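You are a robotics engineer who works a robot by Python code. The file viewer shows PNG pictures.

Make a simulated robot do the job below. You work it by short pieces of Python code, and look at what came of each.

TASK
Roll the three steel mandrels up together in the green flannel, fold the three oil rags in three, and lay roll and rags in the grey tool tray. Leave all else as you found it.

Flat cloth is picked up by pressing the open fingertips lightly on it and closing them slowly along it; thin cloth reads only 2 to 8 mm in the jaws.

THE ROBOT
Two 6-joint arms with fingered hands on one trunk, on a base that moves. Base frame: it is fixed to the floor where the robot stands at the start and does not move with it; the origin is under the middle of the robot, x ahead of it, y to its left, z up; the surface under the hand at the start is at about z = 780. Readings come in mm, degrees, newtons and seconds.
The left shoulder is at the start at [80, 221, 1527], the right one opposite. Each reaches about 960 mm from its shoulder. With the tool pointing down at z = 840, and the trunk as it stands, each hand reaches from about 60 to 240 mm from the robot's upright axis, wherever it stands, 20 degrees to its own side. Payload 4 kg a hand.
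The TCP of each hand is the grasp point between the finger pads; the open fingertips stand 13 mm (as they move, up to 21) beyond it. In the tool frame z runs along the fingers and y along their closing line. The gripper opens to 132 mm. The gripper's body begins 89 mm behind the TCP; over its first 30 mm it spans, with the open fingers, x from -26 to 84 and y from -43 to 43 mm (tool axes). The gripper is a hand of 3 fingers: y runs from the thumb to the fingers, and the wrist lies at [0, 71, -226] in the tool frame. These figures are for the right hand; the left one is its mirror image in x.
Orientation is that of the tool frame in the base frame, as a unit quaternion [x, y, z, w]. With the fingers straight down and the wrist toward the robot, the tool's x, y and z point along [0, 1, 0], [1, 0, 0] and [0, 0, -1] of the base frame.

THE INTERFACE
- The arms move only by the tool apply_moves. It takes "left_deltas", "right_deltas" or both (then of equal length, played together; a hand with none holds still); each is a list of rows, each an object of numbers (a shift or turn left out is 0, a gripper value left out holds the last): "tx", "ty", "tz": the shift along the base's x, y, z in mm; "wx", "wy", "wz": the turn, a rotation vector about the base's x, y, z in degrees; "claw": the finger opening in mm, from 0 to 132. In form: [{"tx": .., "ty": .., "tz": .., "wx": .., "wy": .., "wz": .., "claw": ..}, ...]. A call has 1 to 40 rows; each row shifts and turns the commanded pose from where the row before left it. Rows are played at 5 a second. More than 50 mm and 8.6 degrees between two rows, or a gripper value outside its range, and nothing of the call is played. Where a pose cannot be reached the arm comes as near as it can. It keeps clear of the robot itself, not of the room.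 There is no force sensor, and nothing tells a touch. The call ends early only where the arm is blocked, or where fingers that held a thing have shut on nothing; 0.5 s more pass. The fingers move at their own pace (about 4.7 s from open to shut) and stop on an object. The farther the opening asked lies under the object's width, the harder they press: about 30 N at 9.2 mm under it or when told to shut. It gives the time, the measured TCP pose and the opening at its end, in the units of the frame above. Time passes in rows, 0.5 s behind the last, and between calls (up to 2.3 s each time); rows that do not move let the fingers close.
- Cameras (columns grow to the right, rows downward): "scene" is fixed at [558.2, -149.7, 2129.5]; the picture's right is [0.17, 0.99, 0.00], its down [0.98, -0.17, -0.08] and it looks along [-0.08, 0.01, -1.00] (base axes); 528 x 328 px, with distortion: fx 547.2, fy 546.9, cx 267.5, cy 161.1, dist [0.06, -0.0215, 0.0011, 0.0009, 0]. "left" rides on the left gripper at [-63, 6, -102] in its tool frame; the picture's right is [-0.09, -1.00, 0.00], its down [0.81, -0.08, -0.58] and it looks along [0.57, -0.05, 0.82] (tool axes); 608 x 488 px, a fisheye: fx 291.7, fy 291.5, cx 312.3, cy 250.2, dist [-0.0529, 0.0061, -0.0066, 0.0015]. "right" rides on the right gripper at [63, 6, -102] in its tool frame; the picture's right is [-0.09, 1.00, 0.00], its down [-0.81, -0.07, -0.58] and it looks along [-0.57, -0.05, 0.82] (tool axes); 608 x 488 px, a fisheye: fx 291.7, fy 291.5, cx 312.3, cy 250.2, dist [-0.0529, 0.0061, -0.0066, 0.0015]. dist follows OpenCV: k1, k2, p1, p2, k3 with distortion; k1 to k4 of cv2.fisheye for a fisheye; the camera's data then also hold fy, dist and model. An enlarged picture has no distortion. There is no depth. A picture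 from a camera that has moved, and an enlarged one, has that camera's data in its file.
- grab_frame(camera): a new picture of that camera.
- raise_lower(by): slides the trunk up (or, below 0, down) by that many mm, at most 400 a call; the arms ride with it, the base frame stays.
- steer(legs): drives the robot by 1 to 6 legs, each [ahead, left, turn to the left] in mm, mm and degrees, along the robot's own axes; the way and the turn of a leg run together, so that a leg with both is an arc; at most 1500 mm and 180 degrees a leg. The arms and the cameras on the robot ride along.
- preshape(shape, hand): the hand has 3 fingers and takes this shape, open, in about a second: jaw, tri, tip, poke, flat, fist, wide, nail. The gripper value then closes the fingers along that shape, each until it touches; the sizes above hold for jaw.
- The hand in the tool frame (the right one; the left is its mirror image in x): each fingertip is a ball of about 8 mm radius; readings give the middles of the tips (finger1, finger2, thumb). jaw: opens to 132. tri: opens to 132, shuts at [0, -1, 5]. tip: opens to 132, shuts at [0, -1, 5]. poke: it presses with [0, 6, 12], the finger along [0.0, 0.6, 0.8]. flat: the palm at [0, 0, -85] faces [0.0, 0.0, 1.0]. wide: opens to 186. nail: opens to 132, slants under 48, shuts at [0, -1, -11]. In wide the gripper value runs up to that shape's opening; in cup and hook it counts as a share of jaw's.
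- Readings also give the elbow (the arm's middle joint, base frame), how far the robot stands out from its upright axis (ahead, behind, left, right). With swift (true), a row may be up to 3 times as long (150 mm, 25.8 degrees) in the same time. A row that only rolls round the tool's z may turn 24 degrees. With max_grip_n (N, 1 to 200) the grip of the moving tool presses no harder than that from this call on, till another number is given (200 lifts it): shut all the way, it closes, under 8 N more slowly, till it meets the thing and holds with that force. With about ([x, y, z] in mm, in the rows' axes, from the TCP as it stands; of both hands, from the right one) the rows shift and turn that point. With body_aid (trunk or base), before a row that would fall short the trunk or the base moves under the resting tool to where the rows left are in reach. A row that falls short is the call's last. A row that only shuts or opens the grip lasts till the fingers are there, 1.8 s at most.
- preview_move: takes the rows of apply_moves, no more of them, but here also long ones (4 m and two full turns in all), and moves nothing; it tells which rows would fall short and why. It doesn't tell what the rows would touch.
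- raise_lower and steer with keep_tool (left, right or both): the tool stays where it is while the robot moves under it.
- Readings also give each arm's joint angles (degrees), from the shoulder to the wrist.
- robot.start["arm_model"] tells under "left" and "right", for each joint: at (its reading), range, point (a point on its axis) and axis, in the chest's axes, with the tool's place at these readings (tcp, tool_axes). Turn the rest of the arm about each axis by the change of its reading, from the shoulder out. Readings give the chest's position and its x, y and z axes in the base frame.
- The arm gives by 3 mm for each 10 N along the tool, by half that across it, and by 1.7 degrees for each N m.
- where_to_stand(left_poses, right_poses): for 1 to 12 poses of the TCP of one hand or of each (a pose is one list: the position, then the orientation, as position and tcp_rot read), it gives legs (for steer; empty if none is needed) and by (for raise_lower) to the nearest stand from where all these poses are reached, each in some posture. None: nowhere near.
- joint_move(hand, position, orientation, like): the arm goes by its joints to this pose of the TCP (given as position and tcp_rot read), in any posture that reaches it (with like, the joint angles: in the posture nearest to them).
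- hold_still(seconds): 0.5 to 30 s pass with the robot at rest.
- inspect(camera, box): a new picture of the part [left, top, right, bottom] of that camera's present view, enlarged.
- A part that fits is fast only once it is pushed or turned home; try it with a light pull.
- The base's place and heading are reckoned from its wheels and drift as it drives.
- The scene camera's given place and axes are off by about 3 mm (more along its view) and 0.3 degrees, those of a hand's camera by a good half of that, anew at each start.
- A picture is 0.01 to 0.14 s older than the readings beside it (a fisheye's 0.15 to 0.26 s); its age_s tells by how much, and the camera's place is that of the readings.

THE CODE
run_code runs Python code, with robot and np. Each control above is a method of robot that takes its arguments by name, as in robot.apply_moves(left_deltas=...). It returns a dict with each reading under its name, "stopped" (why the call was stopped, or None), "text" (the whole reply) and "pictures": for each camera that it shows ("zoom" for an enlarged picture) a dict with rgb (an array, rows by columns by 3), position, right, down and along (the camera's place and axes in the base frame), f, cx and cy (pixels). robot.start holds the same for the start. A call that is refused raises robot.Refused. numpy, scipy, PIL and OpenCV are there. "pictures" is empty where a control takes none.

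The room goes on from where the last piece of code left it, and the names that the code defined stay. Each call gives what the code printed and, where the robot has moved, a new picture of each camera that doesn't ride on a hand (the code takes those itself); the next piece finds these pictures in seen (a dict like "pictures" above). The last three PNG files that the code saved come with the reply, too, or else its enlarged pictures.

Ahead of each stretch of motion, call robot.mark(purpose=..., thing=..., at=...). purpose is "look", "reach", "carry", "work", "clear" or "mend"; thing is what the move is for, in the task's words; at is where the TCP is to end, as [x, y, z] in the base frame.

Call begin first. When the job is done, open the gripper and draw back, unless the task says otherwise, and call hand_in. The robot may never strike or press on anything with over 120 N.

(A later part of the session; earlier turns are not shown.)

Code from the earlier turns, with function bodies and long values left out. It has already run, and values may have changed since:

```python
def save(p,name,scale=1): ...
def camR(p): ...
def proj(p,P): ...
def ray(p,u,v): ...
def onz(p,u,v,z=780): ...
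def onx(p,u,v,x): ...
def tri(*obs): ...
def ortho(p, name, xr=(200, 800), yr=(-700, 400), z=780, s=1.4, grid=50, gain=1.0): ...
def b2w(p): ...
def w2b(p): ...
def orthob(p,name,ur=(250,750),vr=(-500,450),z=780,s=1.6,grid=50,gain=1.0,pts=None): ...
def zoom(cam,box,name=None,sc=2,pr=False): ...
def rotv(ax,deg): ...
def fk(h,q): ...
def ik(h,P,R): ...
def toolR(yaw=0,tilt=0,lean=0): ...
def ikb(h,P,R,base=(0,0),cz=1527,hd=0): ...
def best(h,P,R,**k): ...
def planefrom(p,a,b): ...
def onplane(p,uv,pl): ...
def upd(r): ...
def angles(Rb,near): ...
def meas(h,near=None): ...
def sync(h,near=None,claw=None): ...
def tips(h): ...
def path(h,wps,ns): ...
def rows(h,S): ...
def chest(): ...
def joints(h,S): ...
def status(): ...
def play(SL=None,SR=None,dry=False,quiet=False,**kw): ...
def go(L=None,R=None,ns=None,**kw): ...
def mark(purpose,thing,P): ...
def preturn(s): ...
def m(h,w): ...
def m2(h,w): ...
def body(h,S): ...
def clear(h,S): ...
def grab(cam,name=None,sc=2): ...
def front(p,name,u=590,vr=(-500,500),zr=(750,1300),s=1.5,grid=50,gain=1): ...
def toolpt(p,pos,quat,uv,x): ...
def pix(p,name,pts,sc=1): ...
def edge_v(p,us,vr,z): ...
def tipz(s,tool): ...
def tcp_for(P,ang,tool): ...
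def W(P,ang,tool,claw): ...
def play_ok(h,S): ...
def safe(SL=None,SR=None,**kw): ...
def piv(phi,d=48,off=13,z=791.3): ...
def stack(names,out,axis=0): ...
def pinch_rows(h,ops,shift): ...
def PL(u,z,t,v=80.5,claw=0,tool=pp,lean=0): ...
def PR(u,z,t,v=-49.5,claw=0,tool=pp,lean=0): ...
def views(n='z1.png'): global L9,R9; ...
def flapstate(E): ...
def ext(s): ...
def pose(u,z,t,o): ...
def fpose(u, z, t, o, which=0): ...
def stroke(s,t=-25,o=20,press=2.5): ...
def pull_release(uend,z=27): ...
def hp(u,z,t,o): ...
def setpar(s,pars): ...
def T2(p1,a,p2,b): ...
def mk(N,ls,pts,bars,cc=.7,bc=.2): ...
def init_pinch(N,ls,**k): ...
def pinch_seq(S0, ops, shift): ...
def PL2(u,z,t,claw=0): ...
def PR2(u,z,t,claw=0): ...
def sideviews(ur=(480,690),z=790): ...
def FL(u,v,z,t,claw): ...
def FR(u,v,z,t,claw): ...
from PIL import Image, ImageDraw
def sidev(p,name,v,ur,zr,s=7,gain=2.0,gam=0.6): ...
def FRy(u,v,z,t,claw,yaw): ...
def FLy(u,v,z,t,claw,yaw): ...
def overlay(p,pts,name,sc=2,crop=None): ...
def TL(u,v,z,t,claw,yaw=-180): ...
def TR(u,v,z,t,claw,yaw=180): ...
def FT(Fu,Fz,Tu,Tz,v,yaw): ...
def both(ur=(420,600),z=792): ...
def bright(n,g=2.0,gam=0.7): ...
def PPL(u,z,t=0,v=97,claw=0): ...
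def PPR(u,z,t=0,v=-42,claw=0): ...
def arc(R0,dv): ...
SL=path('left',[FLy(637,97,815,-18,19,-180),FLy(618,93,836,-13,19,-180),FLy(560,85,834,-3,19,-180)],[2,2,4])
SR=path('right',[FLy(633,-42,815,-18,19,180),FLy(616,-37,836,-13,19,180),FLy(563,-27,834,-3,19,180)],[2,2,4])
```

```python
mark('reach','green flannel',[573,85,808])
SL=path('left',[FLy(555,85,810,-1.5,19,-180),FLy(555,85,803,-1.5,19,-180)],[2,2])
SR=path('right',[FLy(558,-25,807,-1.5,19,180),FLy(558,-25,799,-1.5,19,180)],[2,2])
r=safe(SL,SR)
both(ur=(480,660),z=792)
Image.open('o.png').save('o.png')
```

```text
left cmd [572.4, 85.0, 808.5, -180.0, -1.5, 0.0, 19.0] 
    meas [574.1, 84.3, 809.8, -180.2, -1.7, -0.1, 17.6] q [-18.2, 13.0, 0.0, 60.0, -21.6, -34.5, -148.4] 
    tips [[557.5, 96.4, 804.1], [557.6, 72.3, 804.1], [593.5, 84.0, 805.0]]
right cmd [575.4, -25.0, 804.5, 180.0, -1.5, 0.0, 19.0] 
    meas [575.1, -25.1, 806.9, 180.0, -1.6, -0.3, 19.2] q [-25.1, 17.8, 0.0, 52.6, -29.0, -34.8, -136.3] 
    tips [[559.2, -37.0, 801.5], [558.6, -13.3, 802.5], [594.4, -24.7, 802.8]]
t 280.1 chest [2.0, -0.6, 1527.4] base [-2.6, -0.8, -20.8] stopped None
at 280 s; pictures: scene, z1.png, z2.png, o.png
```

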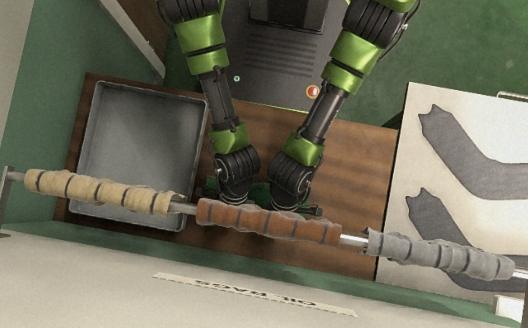

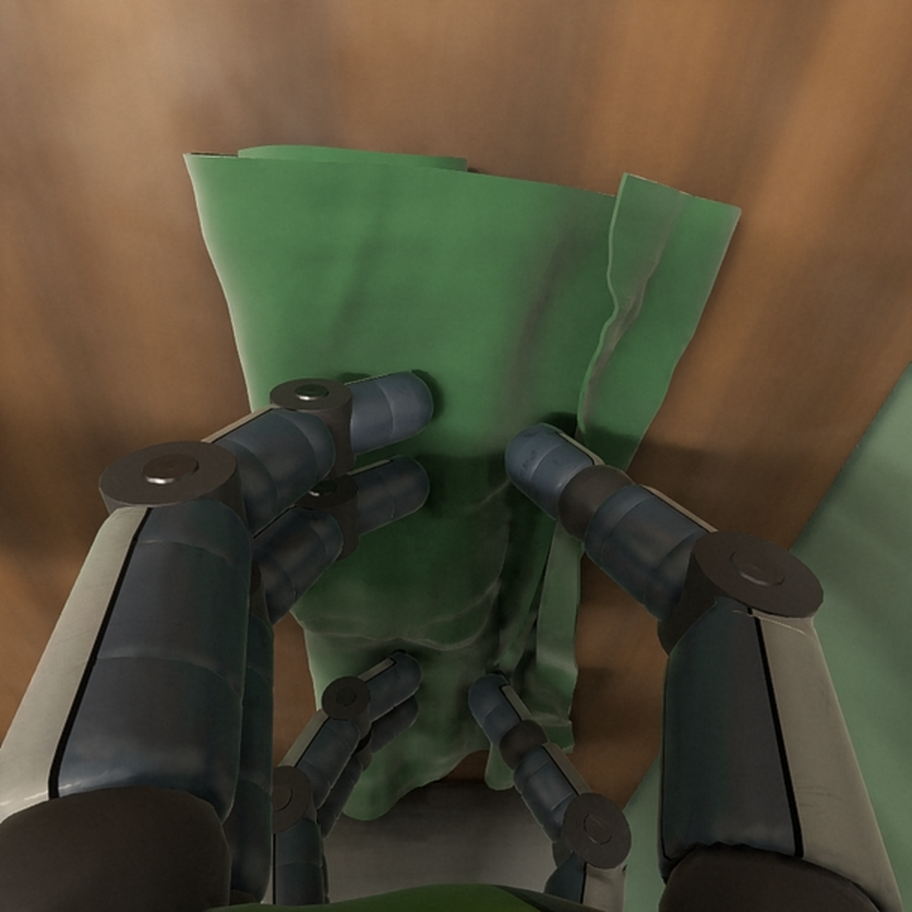

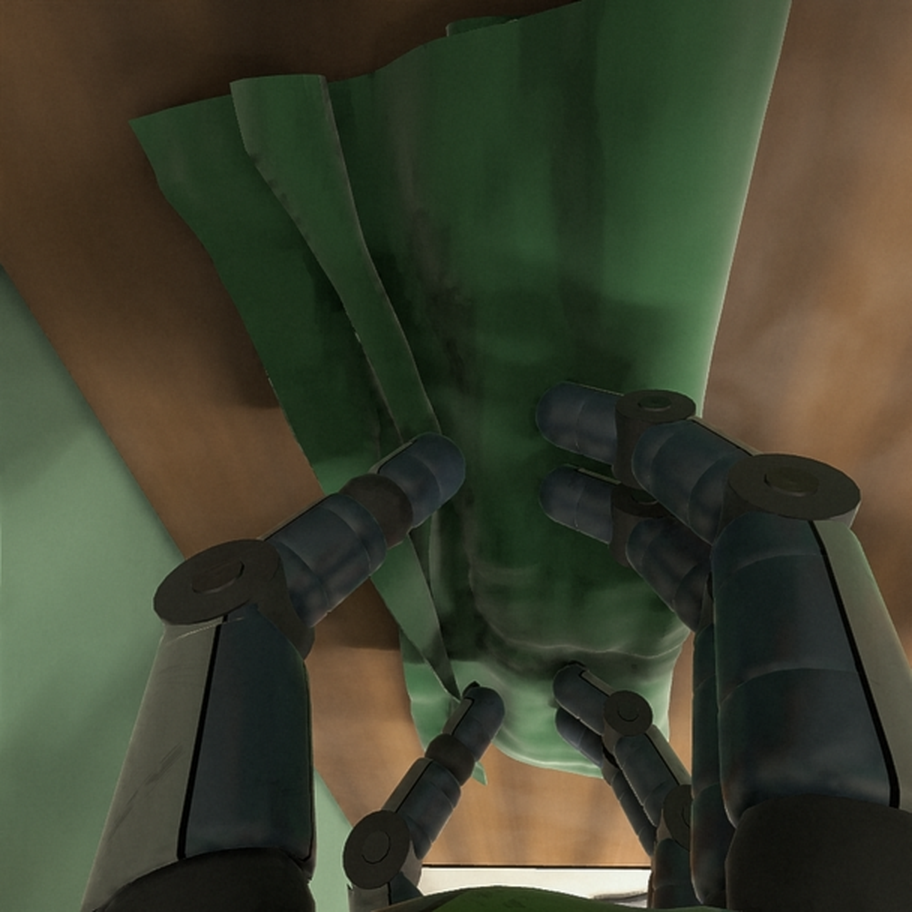

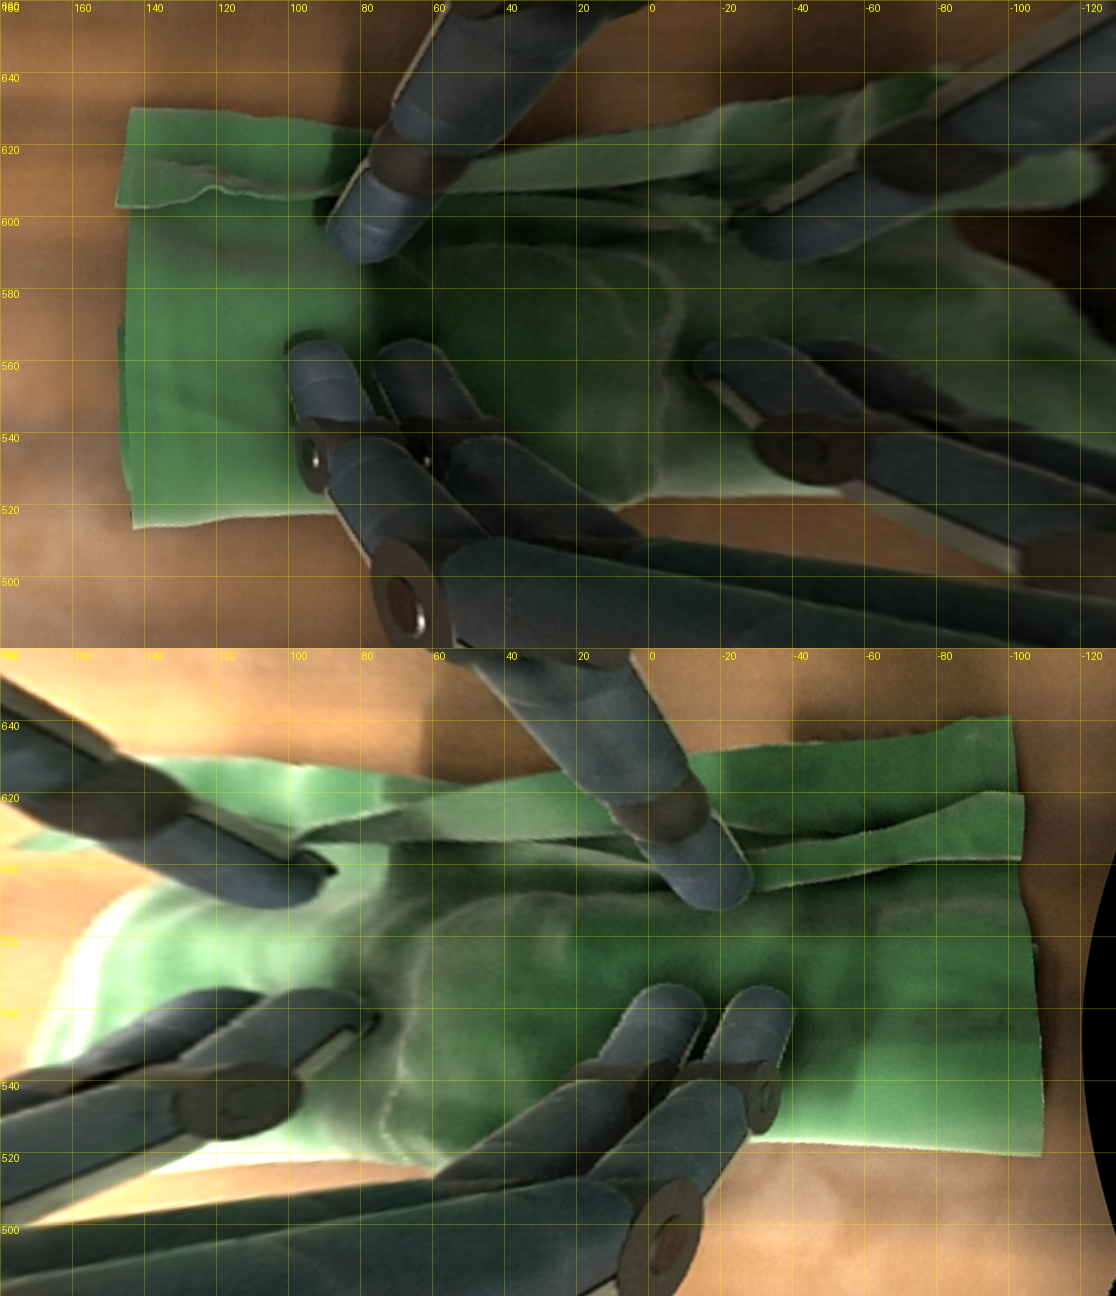

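```python
mark('work','green flannel',[512,85,808])
SL=path('left',[FLy(495,85,802.5,-1.5,19,-180)],[9])
SR=path('right',[FLy(498,-25,799.3,-1.5,19,180)],[9])
r=safe(SL,SR)
both(ur=(440,620),z=792)
stack(['z1.png','z2.png'],'zz.png',1)
Image.open('o.png').save('o.png'); Image.open('zz.png').save('zz.png')
```

```text
left cmd [512.4, 85.0, 808.0, -180.0, -1.5, 0.0, 19.0] 
    meas [513.8, 84.8, 809.0, -180.2, -1.8, -0.2, 18.9] q [-21.0, 3.0, 0.0, 72.7, -23.0, -37.9, -145.7] 
    tips [[496.2, 96.1, 804.2], [495.7, 73.0, 802.2], [532.8, 84.5, 805.6]]
right cmd [515.4, -25.0, 804.8, 180.0, -1.5, 0.0, 19.0] 
    meas [516.1, -24.8, 806.8, 180.0, -1.7, -0.4, 18.9] q [-28.7, 7.7, 0.0, 66.4, -29.5, -39.7, -134.2] 
    tips [[498.5, -37.0, 800.5], [497.8, -12.5, 801.3], [535.4, -24.3, 802.8]]
t 282.6 chest [2.5, -0.7, 1527.2] base [-2.6, -0.8, -20.8] stopped None
at 283 s; pictures: scene, z2.png, o.png, zz.png
```

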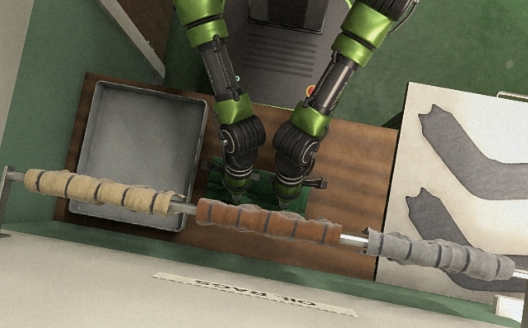

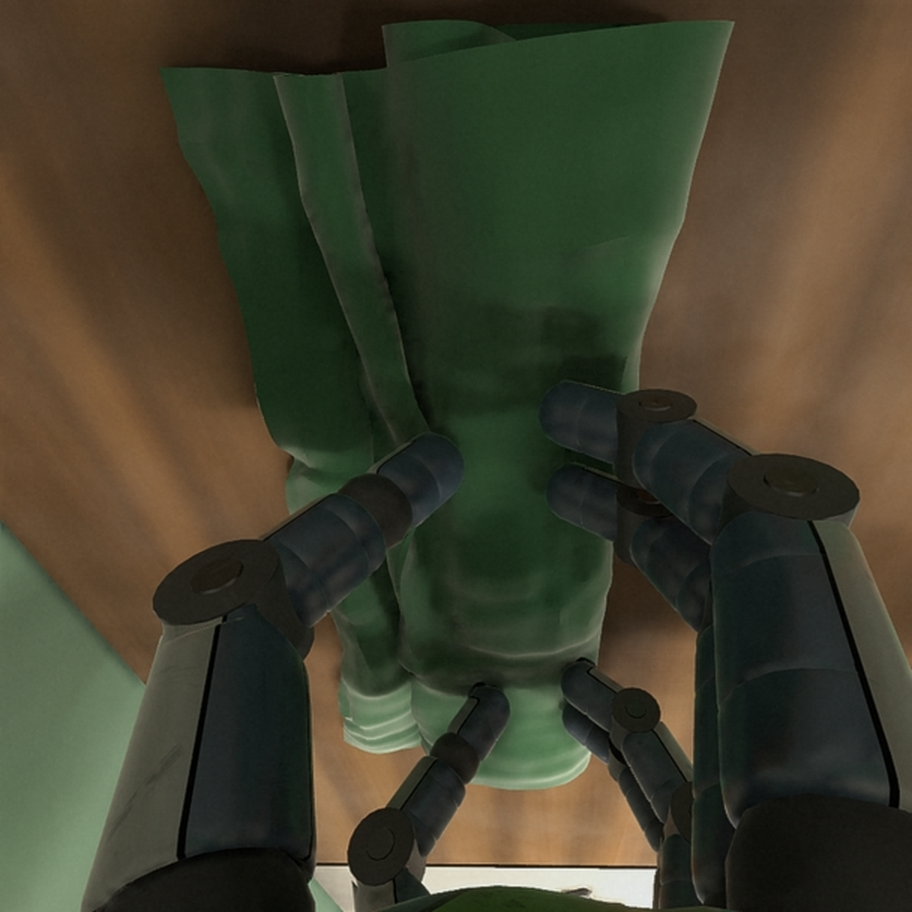

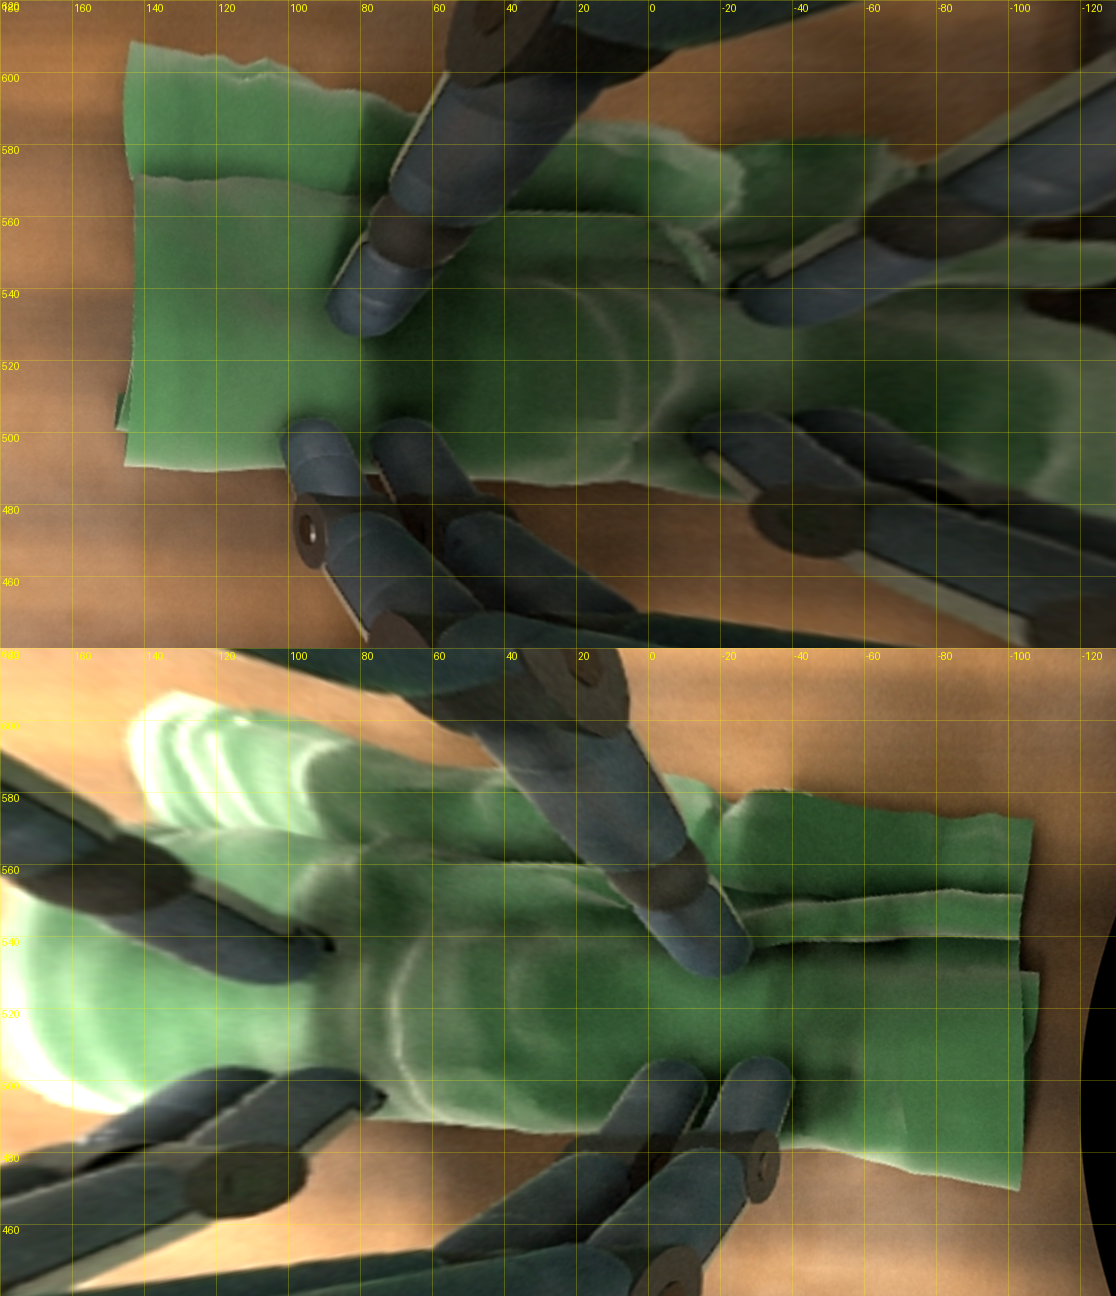

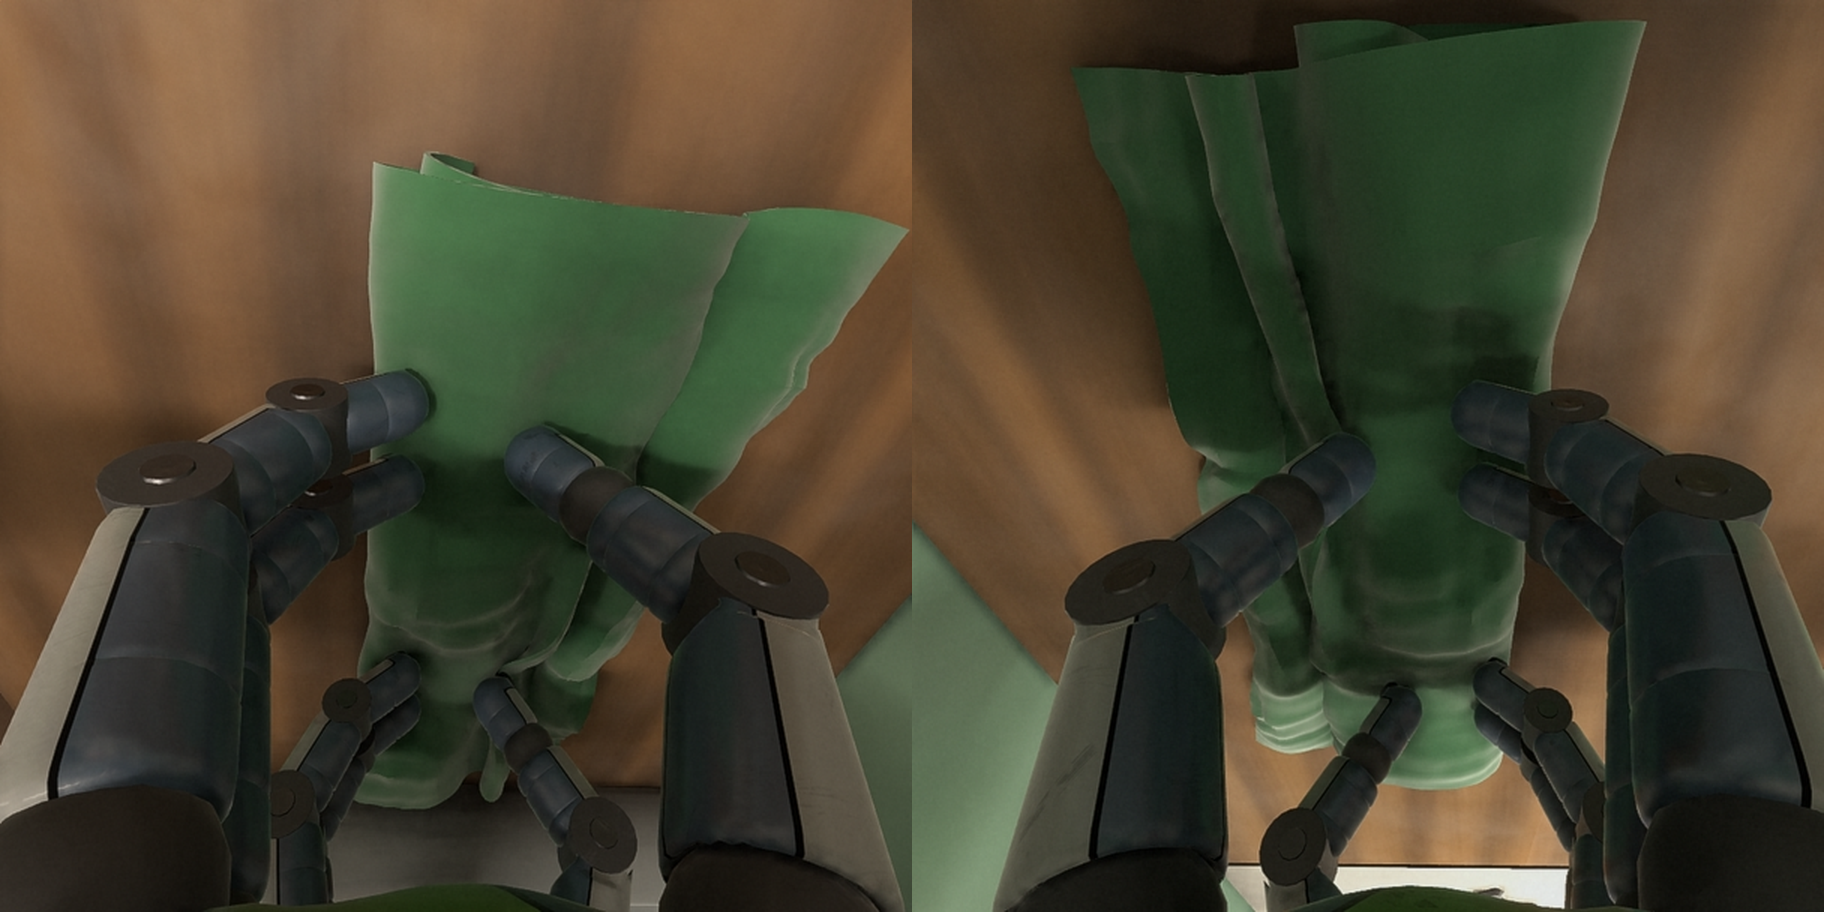

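```python
mark('work','green flannel',[477,85,807])
SL=path('left',[TL(522,85,803.5,-1.0,19,-180),TL(495,85,803.5,-1.0,19,-180)],[2,4])
SR=path('right',[TR(525,-25,800.6,-1.0,19,180),TR(499,-25,800.6,-1.0,19,180)],[2,4])
print(np.round(SR[[0,-1]],1))
r=safe(SL,SR)
both(ur=(420,600),z=792)
stack(['z1.png','z2.png'],'zz.png',1)
Image.open('o.png').save('o.png'); Image.open('zz.png').save('zz.png')
```

```text
[[512.4 -25.  804.5 180.   -1.2   0.   19. ]
 [480.9 -25.  804.3 180.   -1.    0.   19. ]]
left cmd [476.9, 85.0, 807.2, -180.0, -1.0, 0.0, 19.0] 
    meas [478.8, 84.4, 807.0, -180.1, -1.1, 0.1, 18.4] q [-22.8, -1.7, 0.0, 77.7, -23.5, -39.5, -143.9] 
    tips [[462.1, 96.5, 800.9], [462.0, 71.8, 800.1], [496.8, 83.7, 803.0]]
right cmd [480.9, -25.0, 804.3, 180.0, -1.0, 0.0, 19.0] 
    meas [480.3, -25.9, 804.5, 180.0, -1.2, -0.1, 19.2] q [-31.0, 2.9, 0.0, 72.1, -30.2, -42.1, -132.3] 
    tips [[463.3, -38.5, 797.8], [462.0, -13.7, 799.0], [497.5, -25.9, 800.8]]
t 285.2 chest [2.4, -0.6, 1527.2] base [-2.6, -0.8, -20.8] stopped None
at 285 s; pictures: scene, z2.png, o.png, zz.png
```

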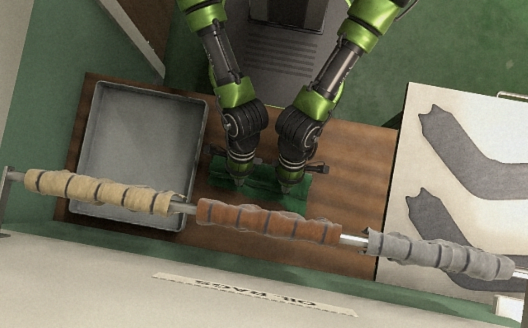

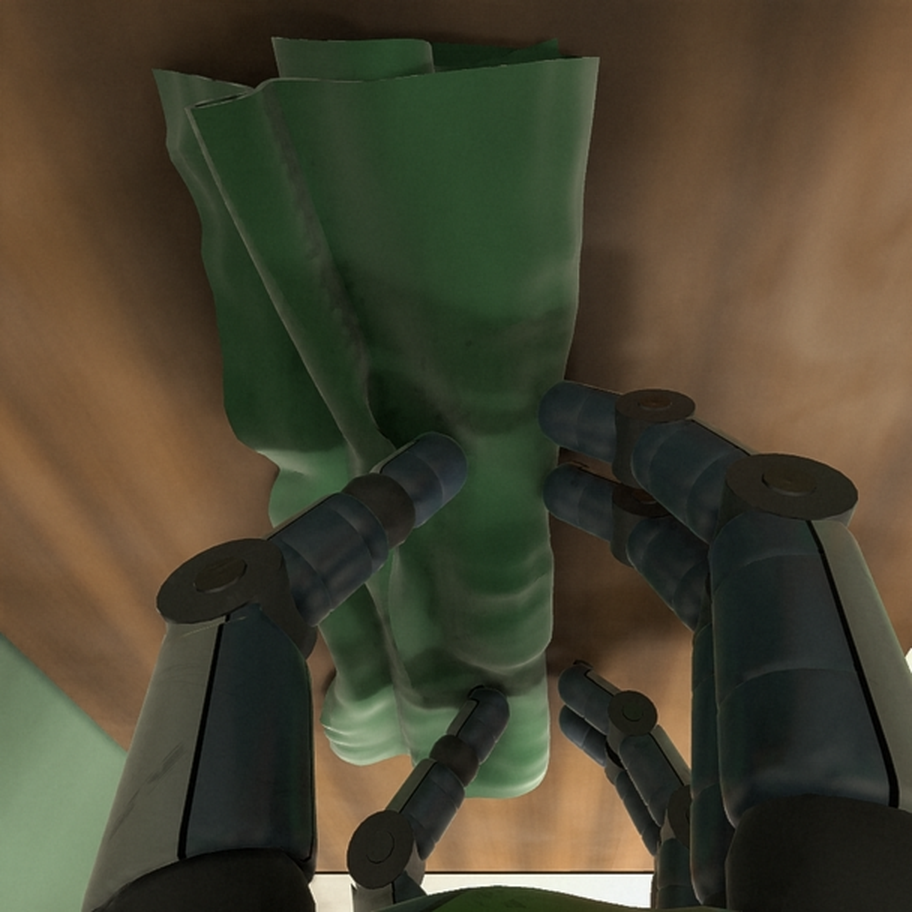

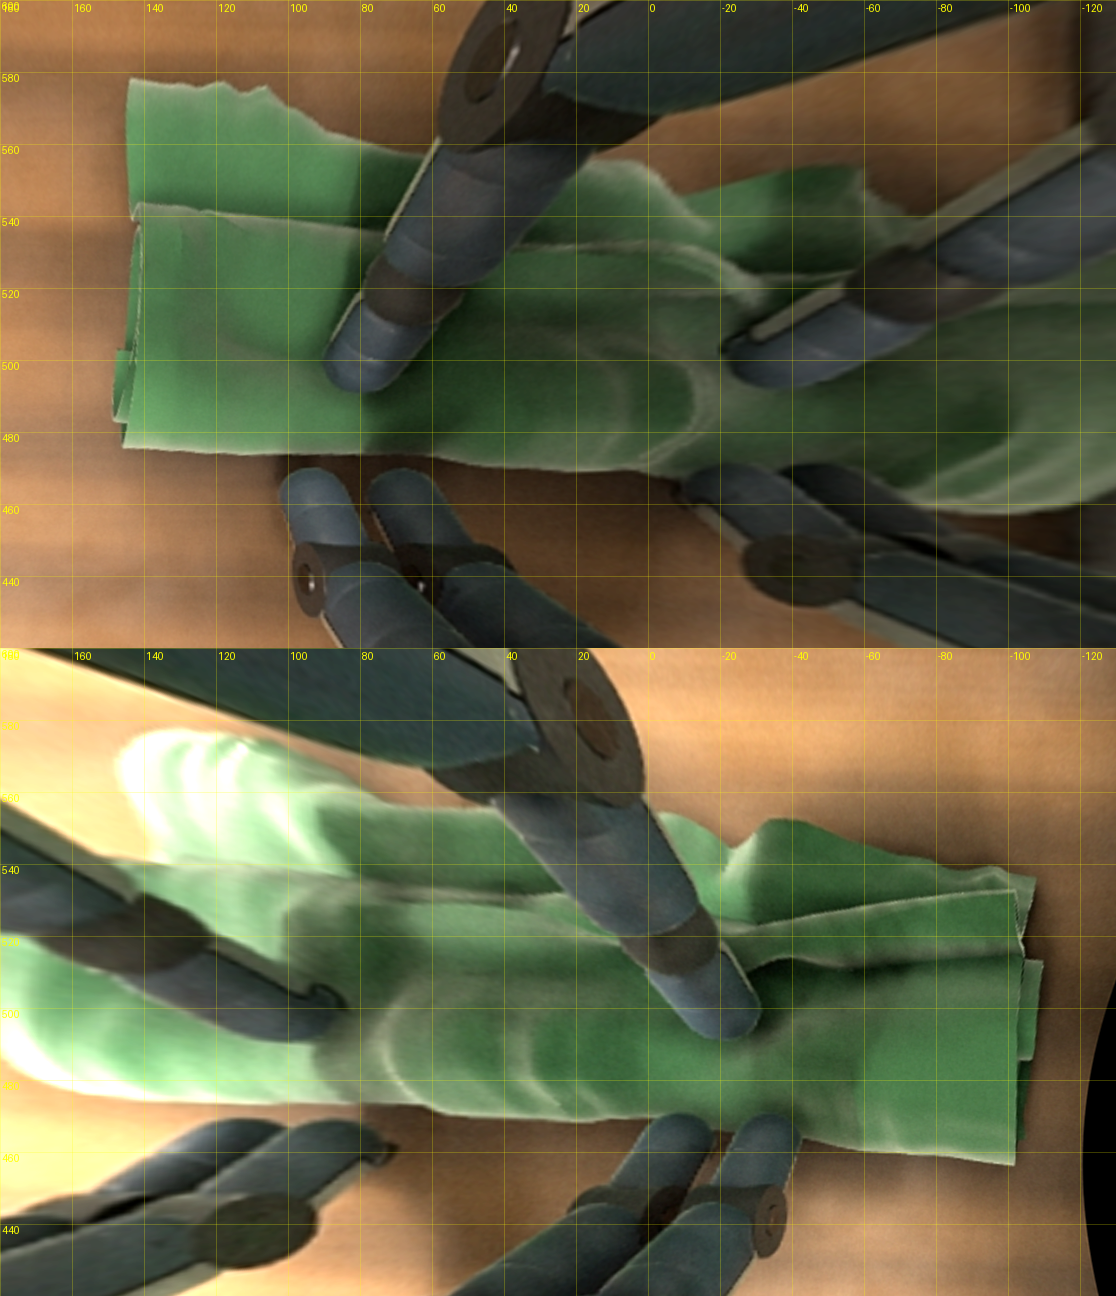

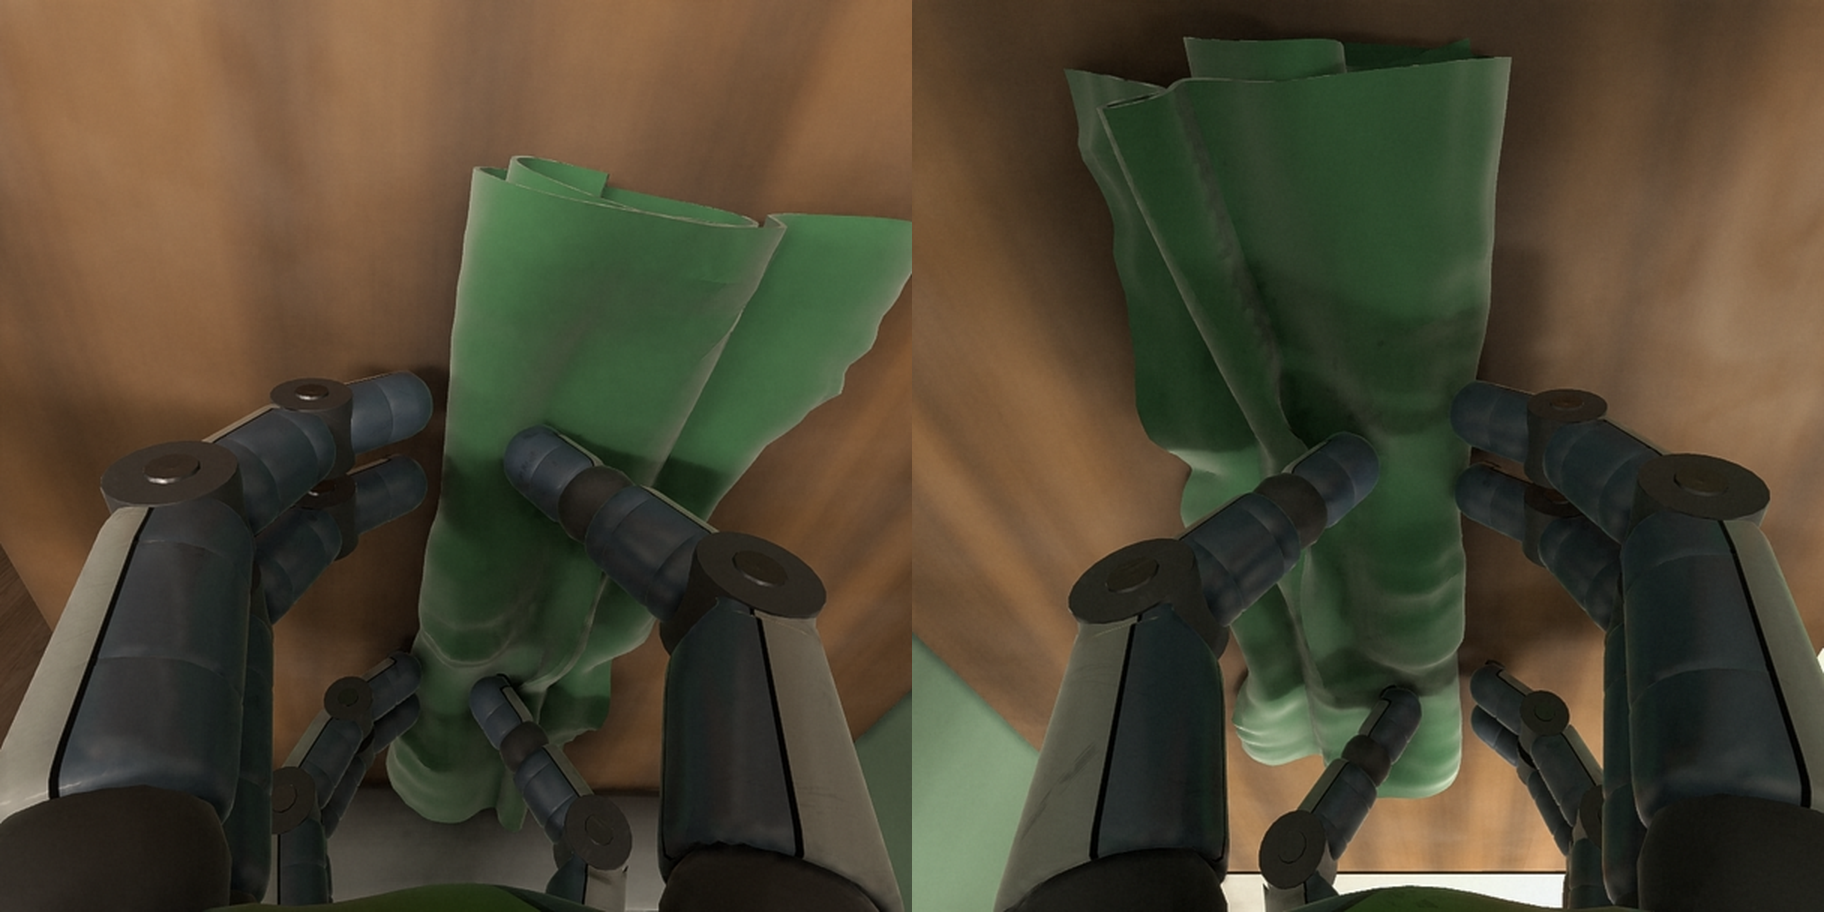

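```python
mark('work','green flannel',[450,85,807])
SL=path('left',[TL(466,85,803.0,-1.0,19,-180)],[5])
SR=path('right',[TR(472,-25,800.0,-1.0,19,180)],[5])
r=safe(SL,SR)
both(ur=(400,580),z=792)
stack(['z1.png','z2.png'],'zz.png',1)
Image.open('o.png').save('o.png'); Image.open('zz.png').save('zz.png')
```

```text
left cmd [447.9, 85.0, 806.7, -180.0, -1.0, 0.0, 19.0] 
    meas [451.9, 83.8, 809.6, -180.2, -1.6, 0.1, 18.9] q [-24.9, -5.8, 0.0, 82.3, -25.4, -40.3, -141.0] 
    tips [[435.3, 95.9, 803.3], [435.2, 71.2, 802.6], [472.2, 83.8, 806.1]]
right cmd [453.9, -25.0, 803.7, 180.0, -1.0, 0.0, 19.0] 
    meas [454.2, -24.9, 805.6, 180.0, -1.4, -0.2, 18.9] q [-33.3, -0.6, 0.0, 76.2, -31.6, -43.6, -129.7] 
    tips [[437.2, -37.5, 798.9], [435.9, -12.7, 800.1], [471.6, -25.0, 801.6]]
t 286.9 chest [1.6, -0.3, 1527.3] base [-2.6, -0.8, -20.8] stopped None
at 287 s; pictures: scene, z2.png, o.png, zz.png
```

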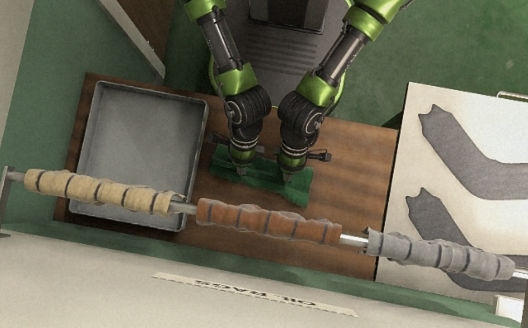

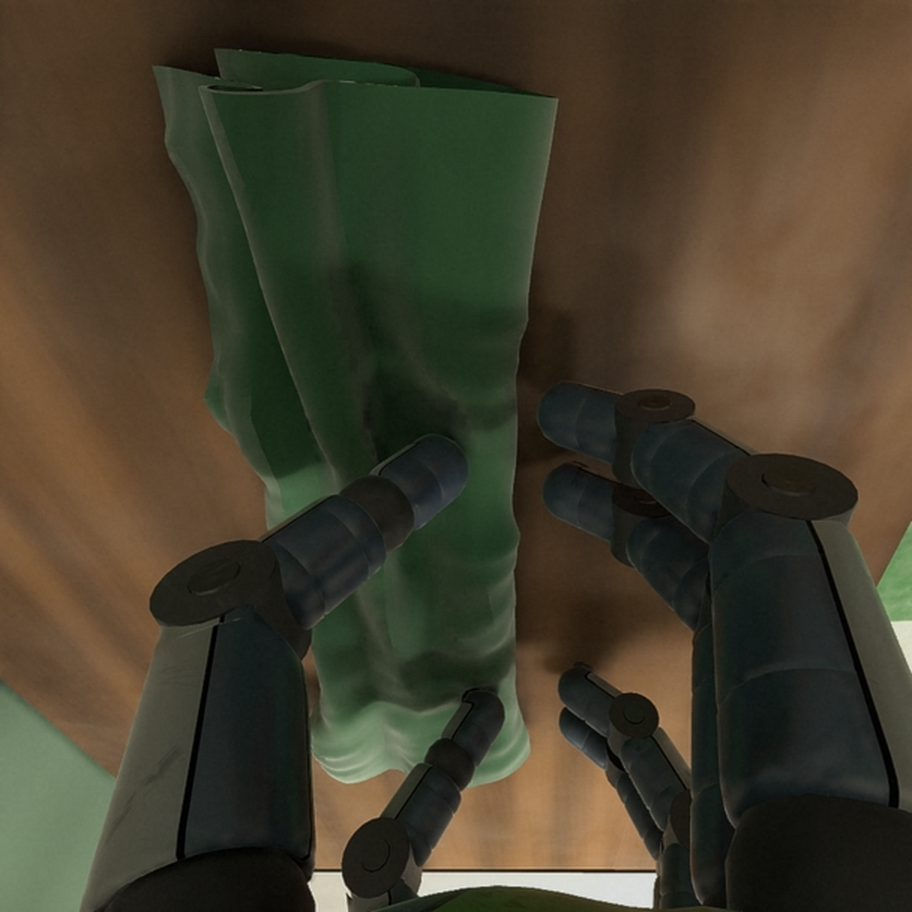

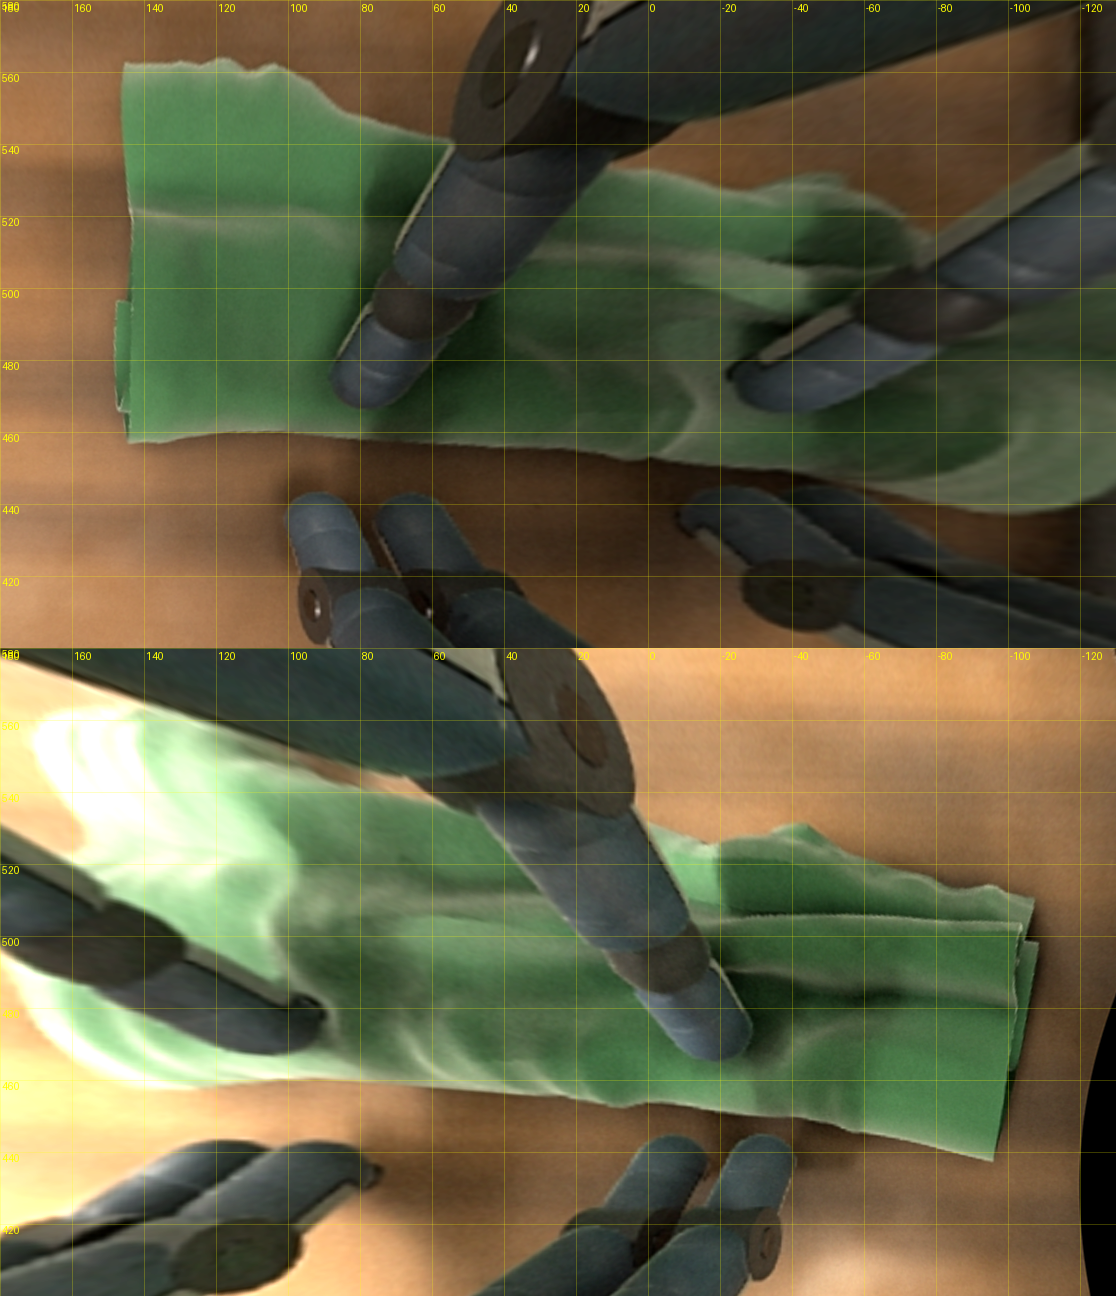

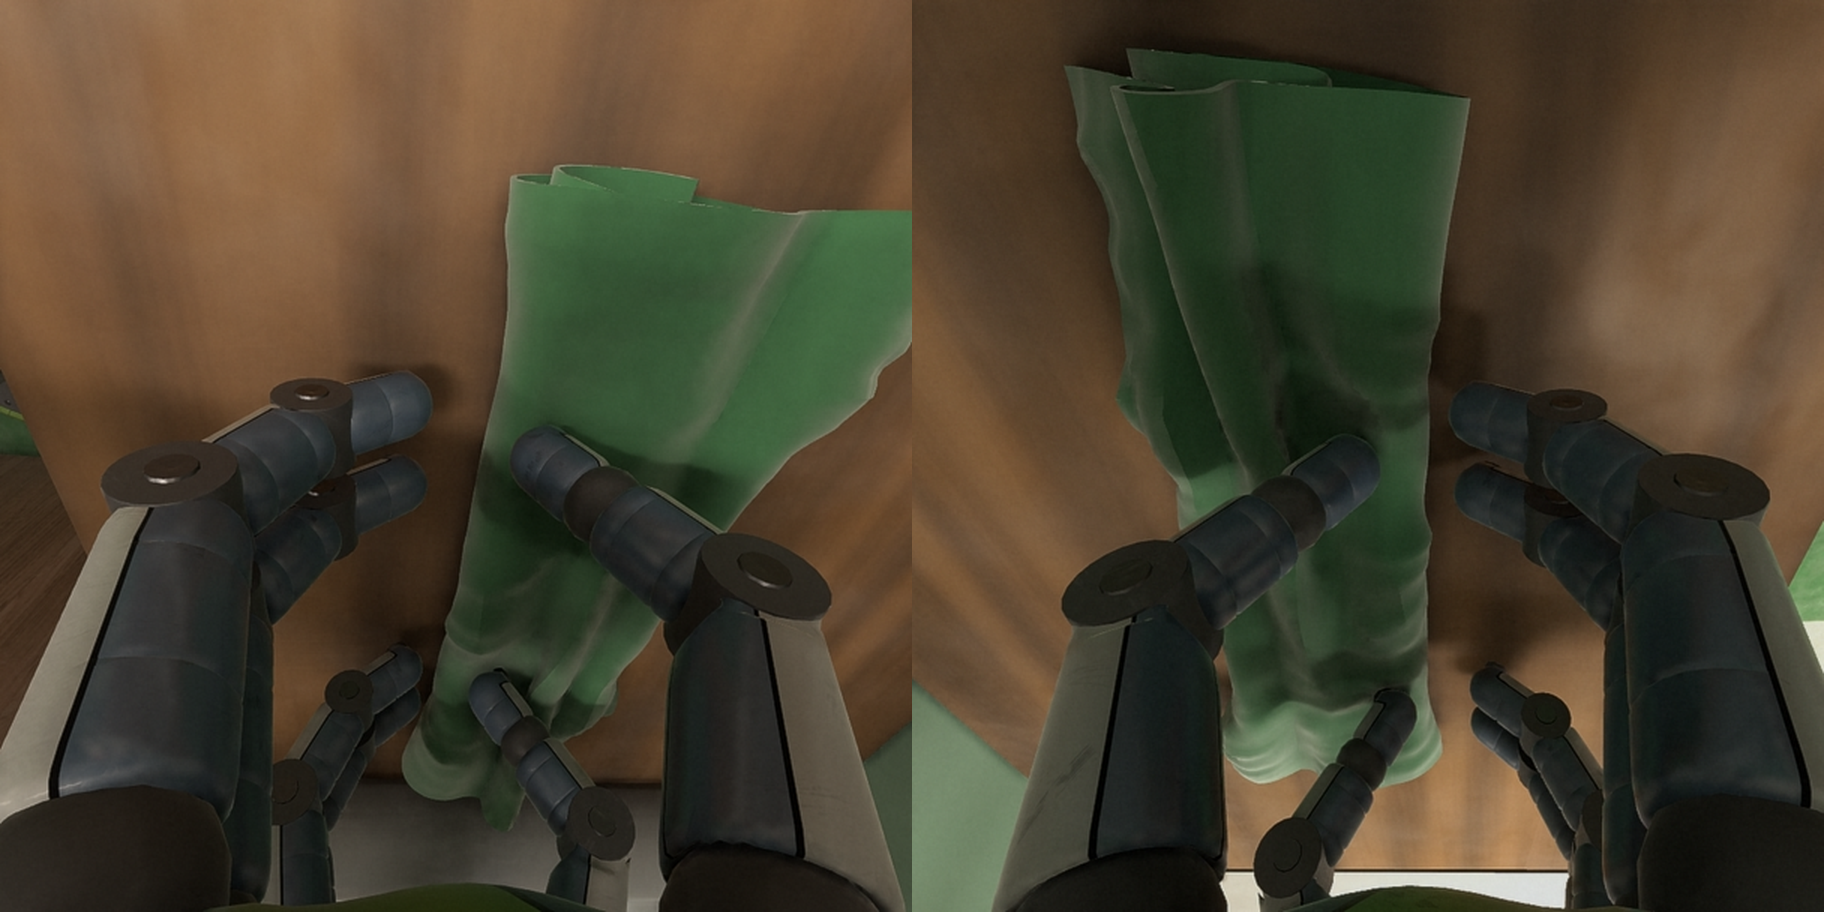

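```python
mark('reach','green flannel',[518,85,830])
SL=path('left',[TL(469,85,818,-1.0,19,-180),FLy(462,85,826,-1.5,19,-180),FLy(501,85,824,-1.5,19,-180)],[2,2,3])
SR=path('right',[TR(473,-25,816,-1.0,19,180),FLy(456,-30,826,1,19,180),FLy(481,-36,826,6,24,180)],[2,2,3])
r=safe(SL,SR)
both(ur=(410,590),z=792)
stack(['z1.png','z2.png'],'zz.png',1)
Image.open('o.png').save('o.png'); Image.open('zz.png').save('zz.png')
```

```text
left cmd [518.4, 85.0, 829.5, -180.0, -1.5, 0.0, 19.0] 
    meas [520.4, 84.7, 828.9, -180.2, -1.6, -0.0, 17.6] q [-20.6, 2.9, 0.0, 76.3, -20.7, -41.3, -148.6] 
    tips [[503.7, 96.9, 822.7], [503.6, 72.2, 821.8], [539.8, 84.1, 825.9]]
right cmd [501.4, -36.0, 828.9, 180.0, 6.0, 0.0, 24.0] 
    meas [501.2, -35.7, 827.9, 180.0, 6.0, 0.0, 23.5] q [-26.5, 7.5, 0.0, 72.0, -19.1, -49.8, -145.0] 
    tips [[481.1, -47.4, 824.5], [481.0, -23.9, 824.9], [521.6, -35.9, 821.6]]
t 289.7 chest [2.9, -0.9, 1527.2] base [-2.6, -0.8, -20.8] stopped None
at 290 s; pictures: scene, z2.png, o.png, zz.png
```

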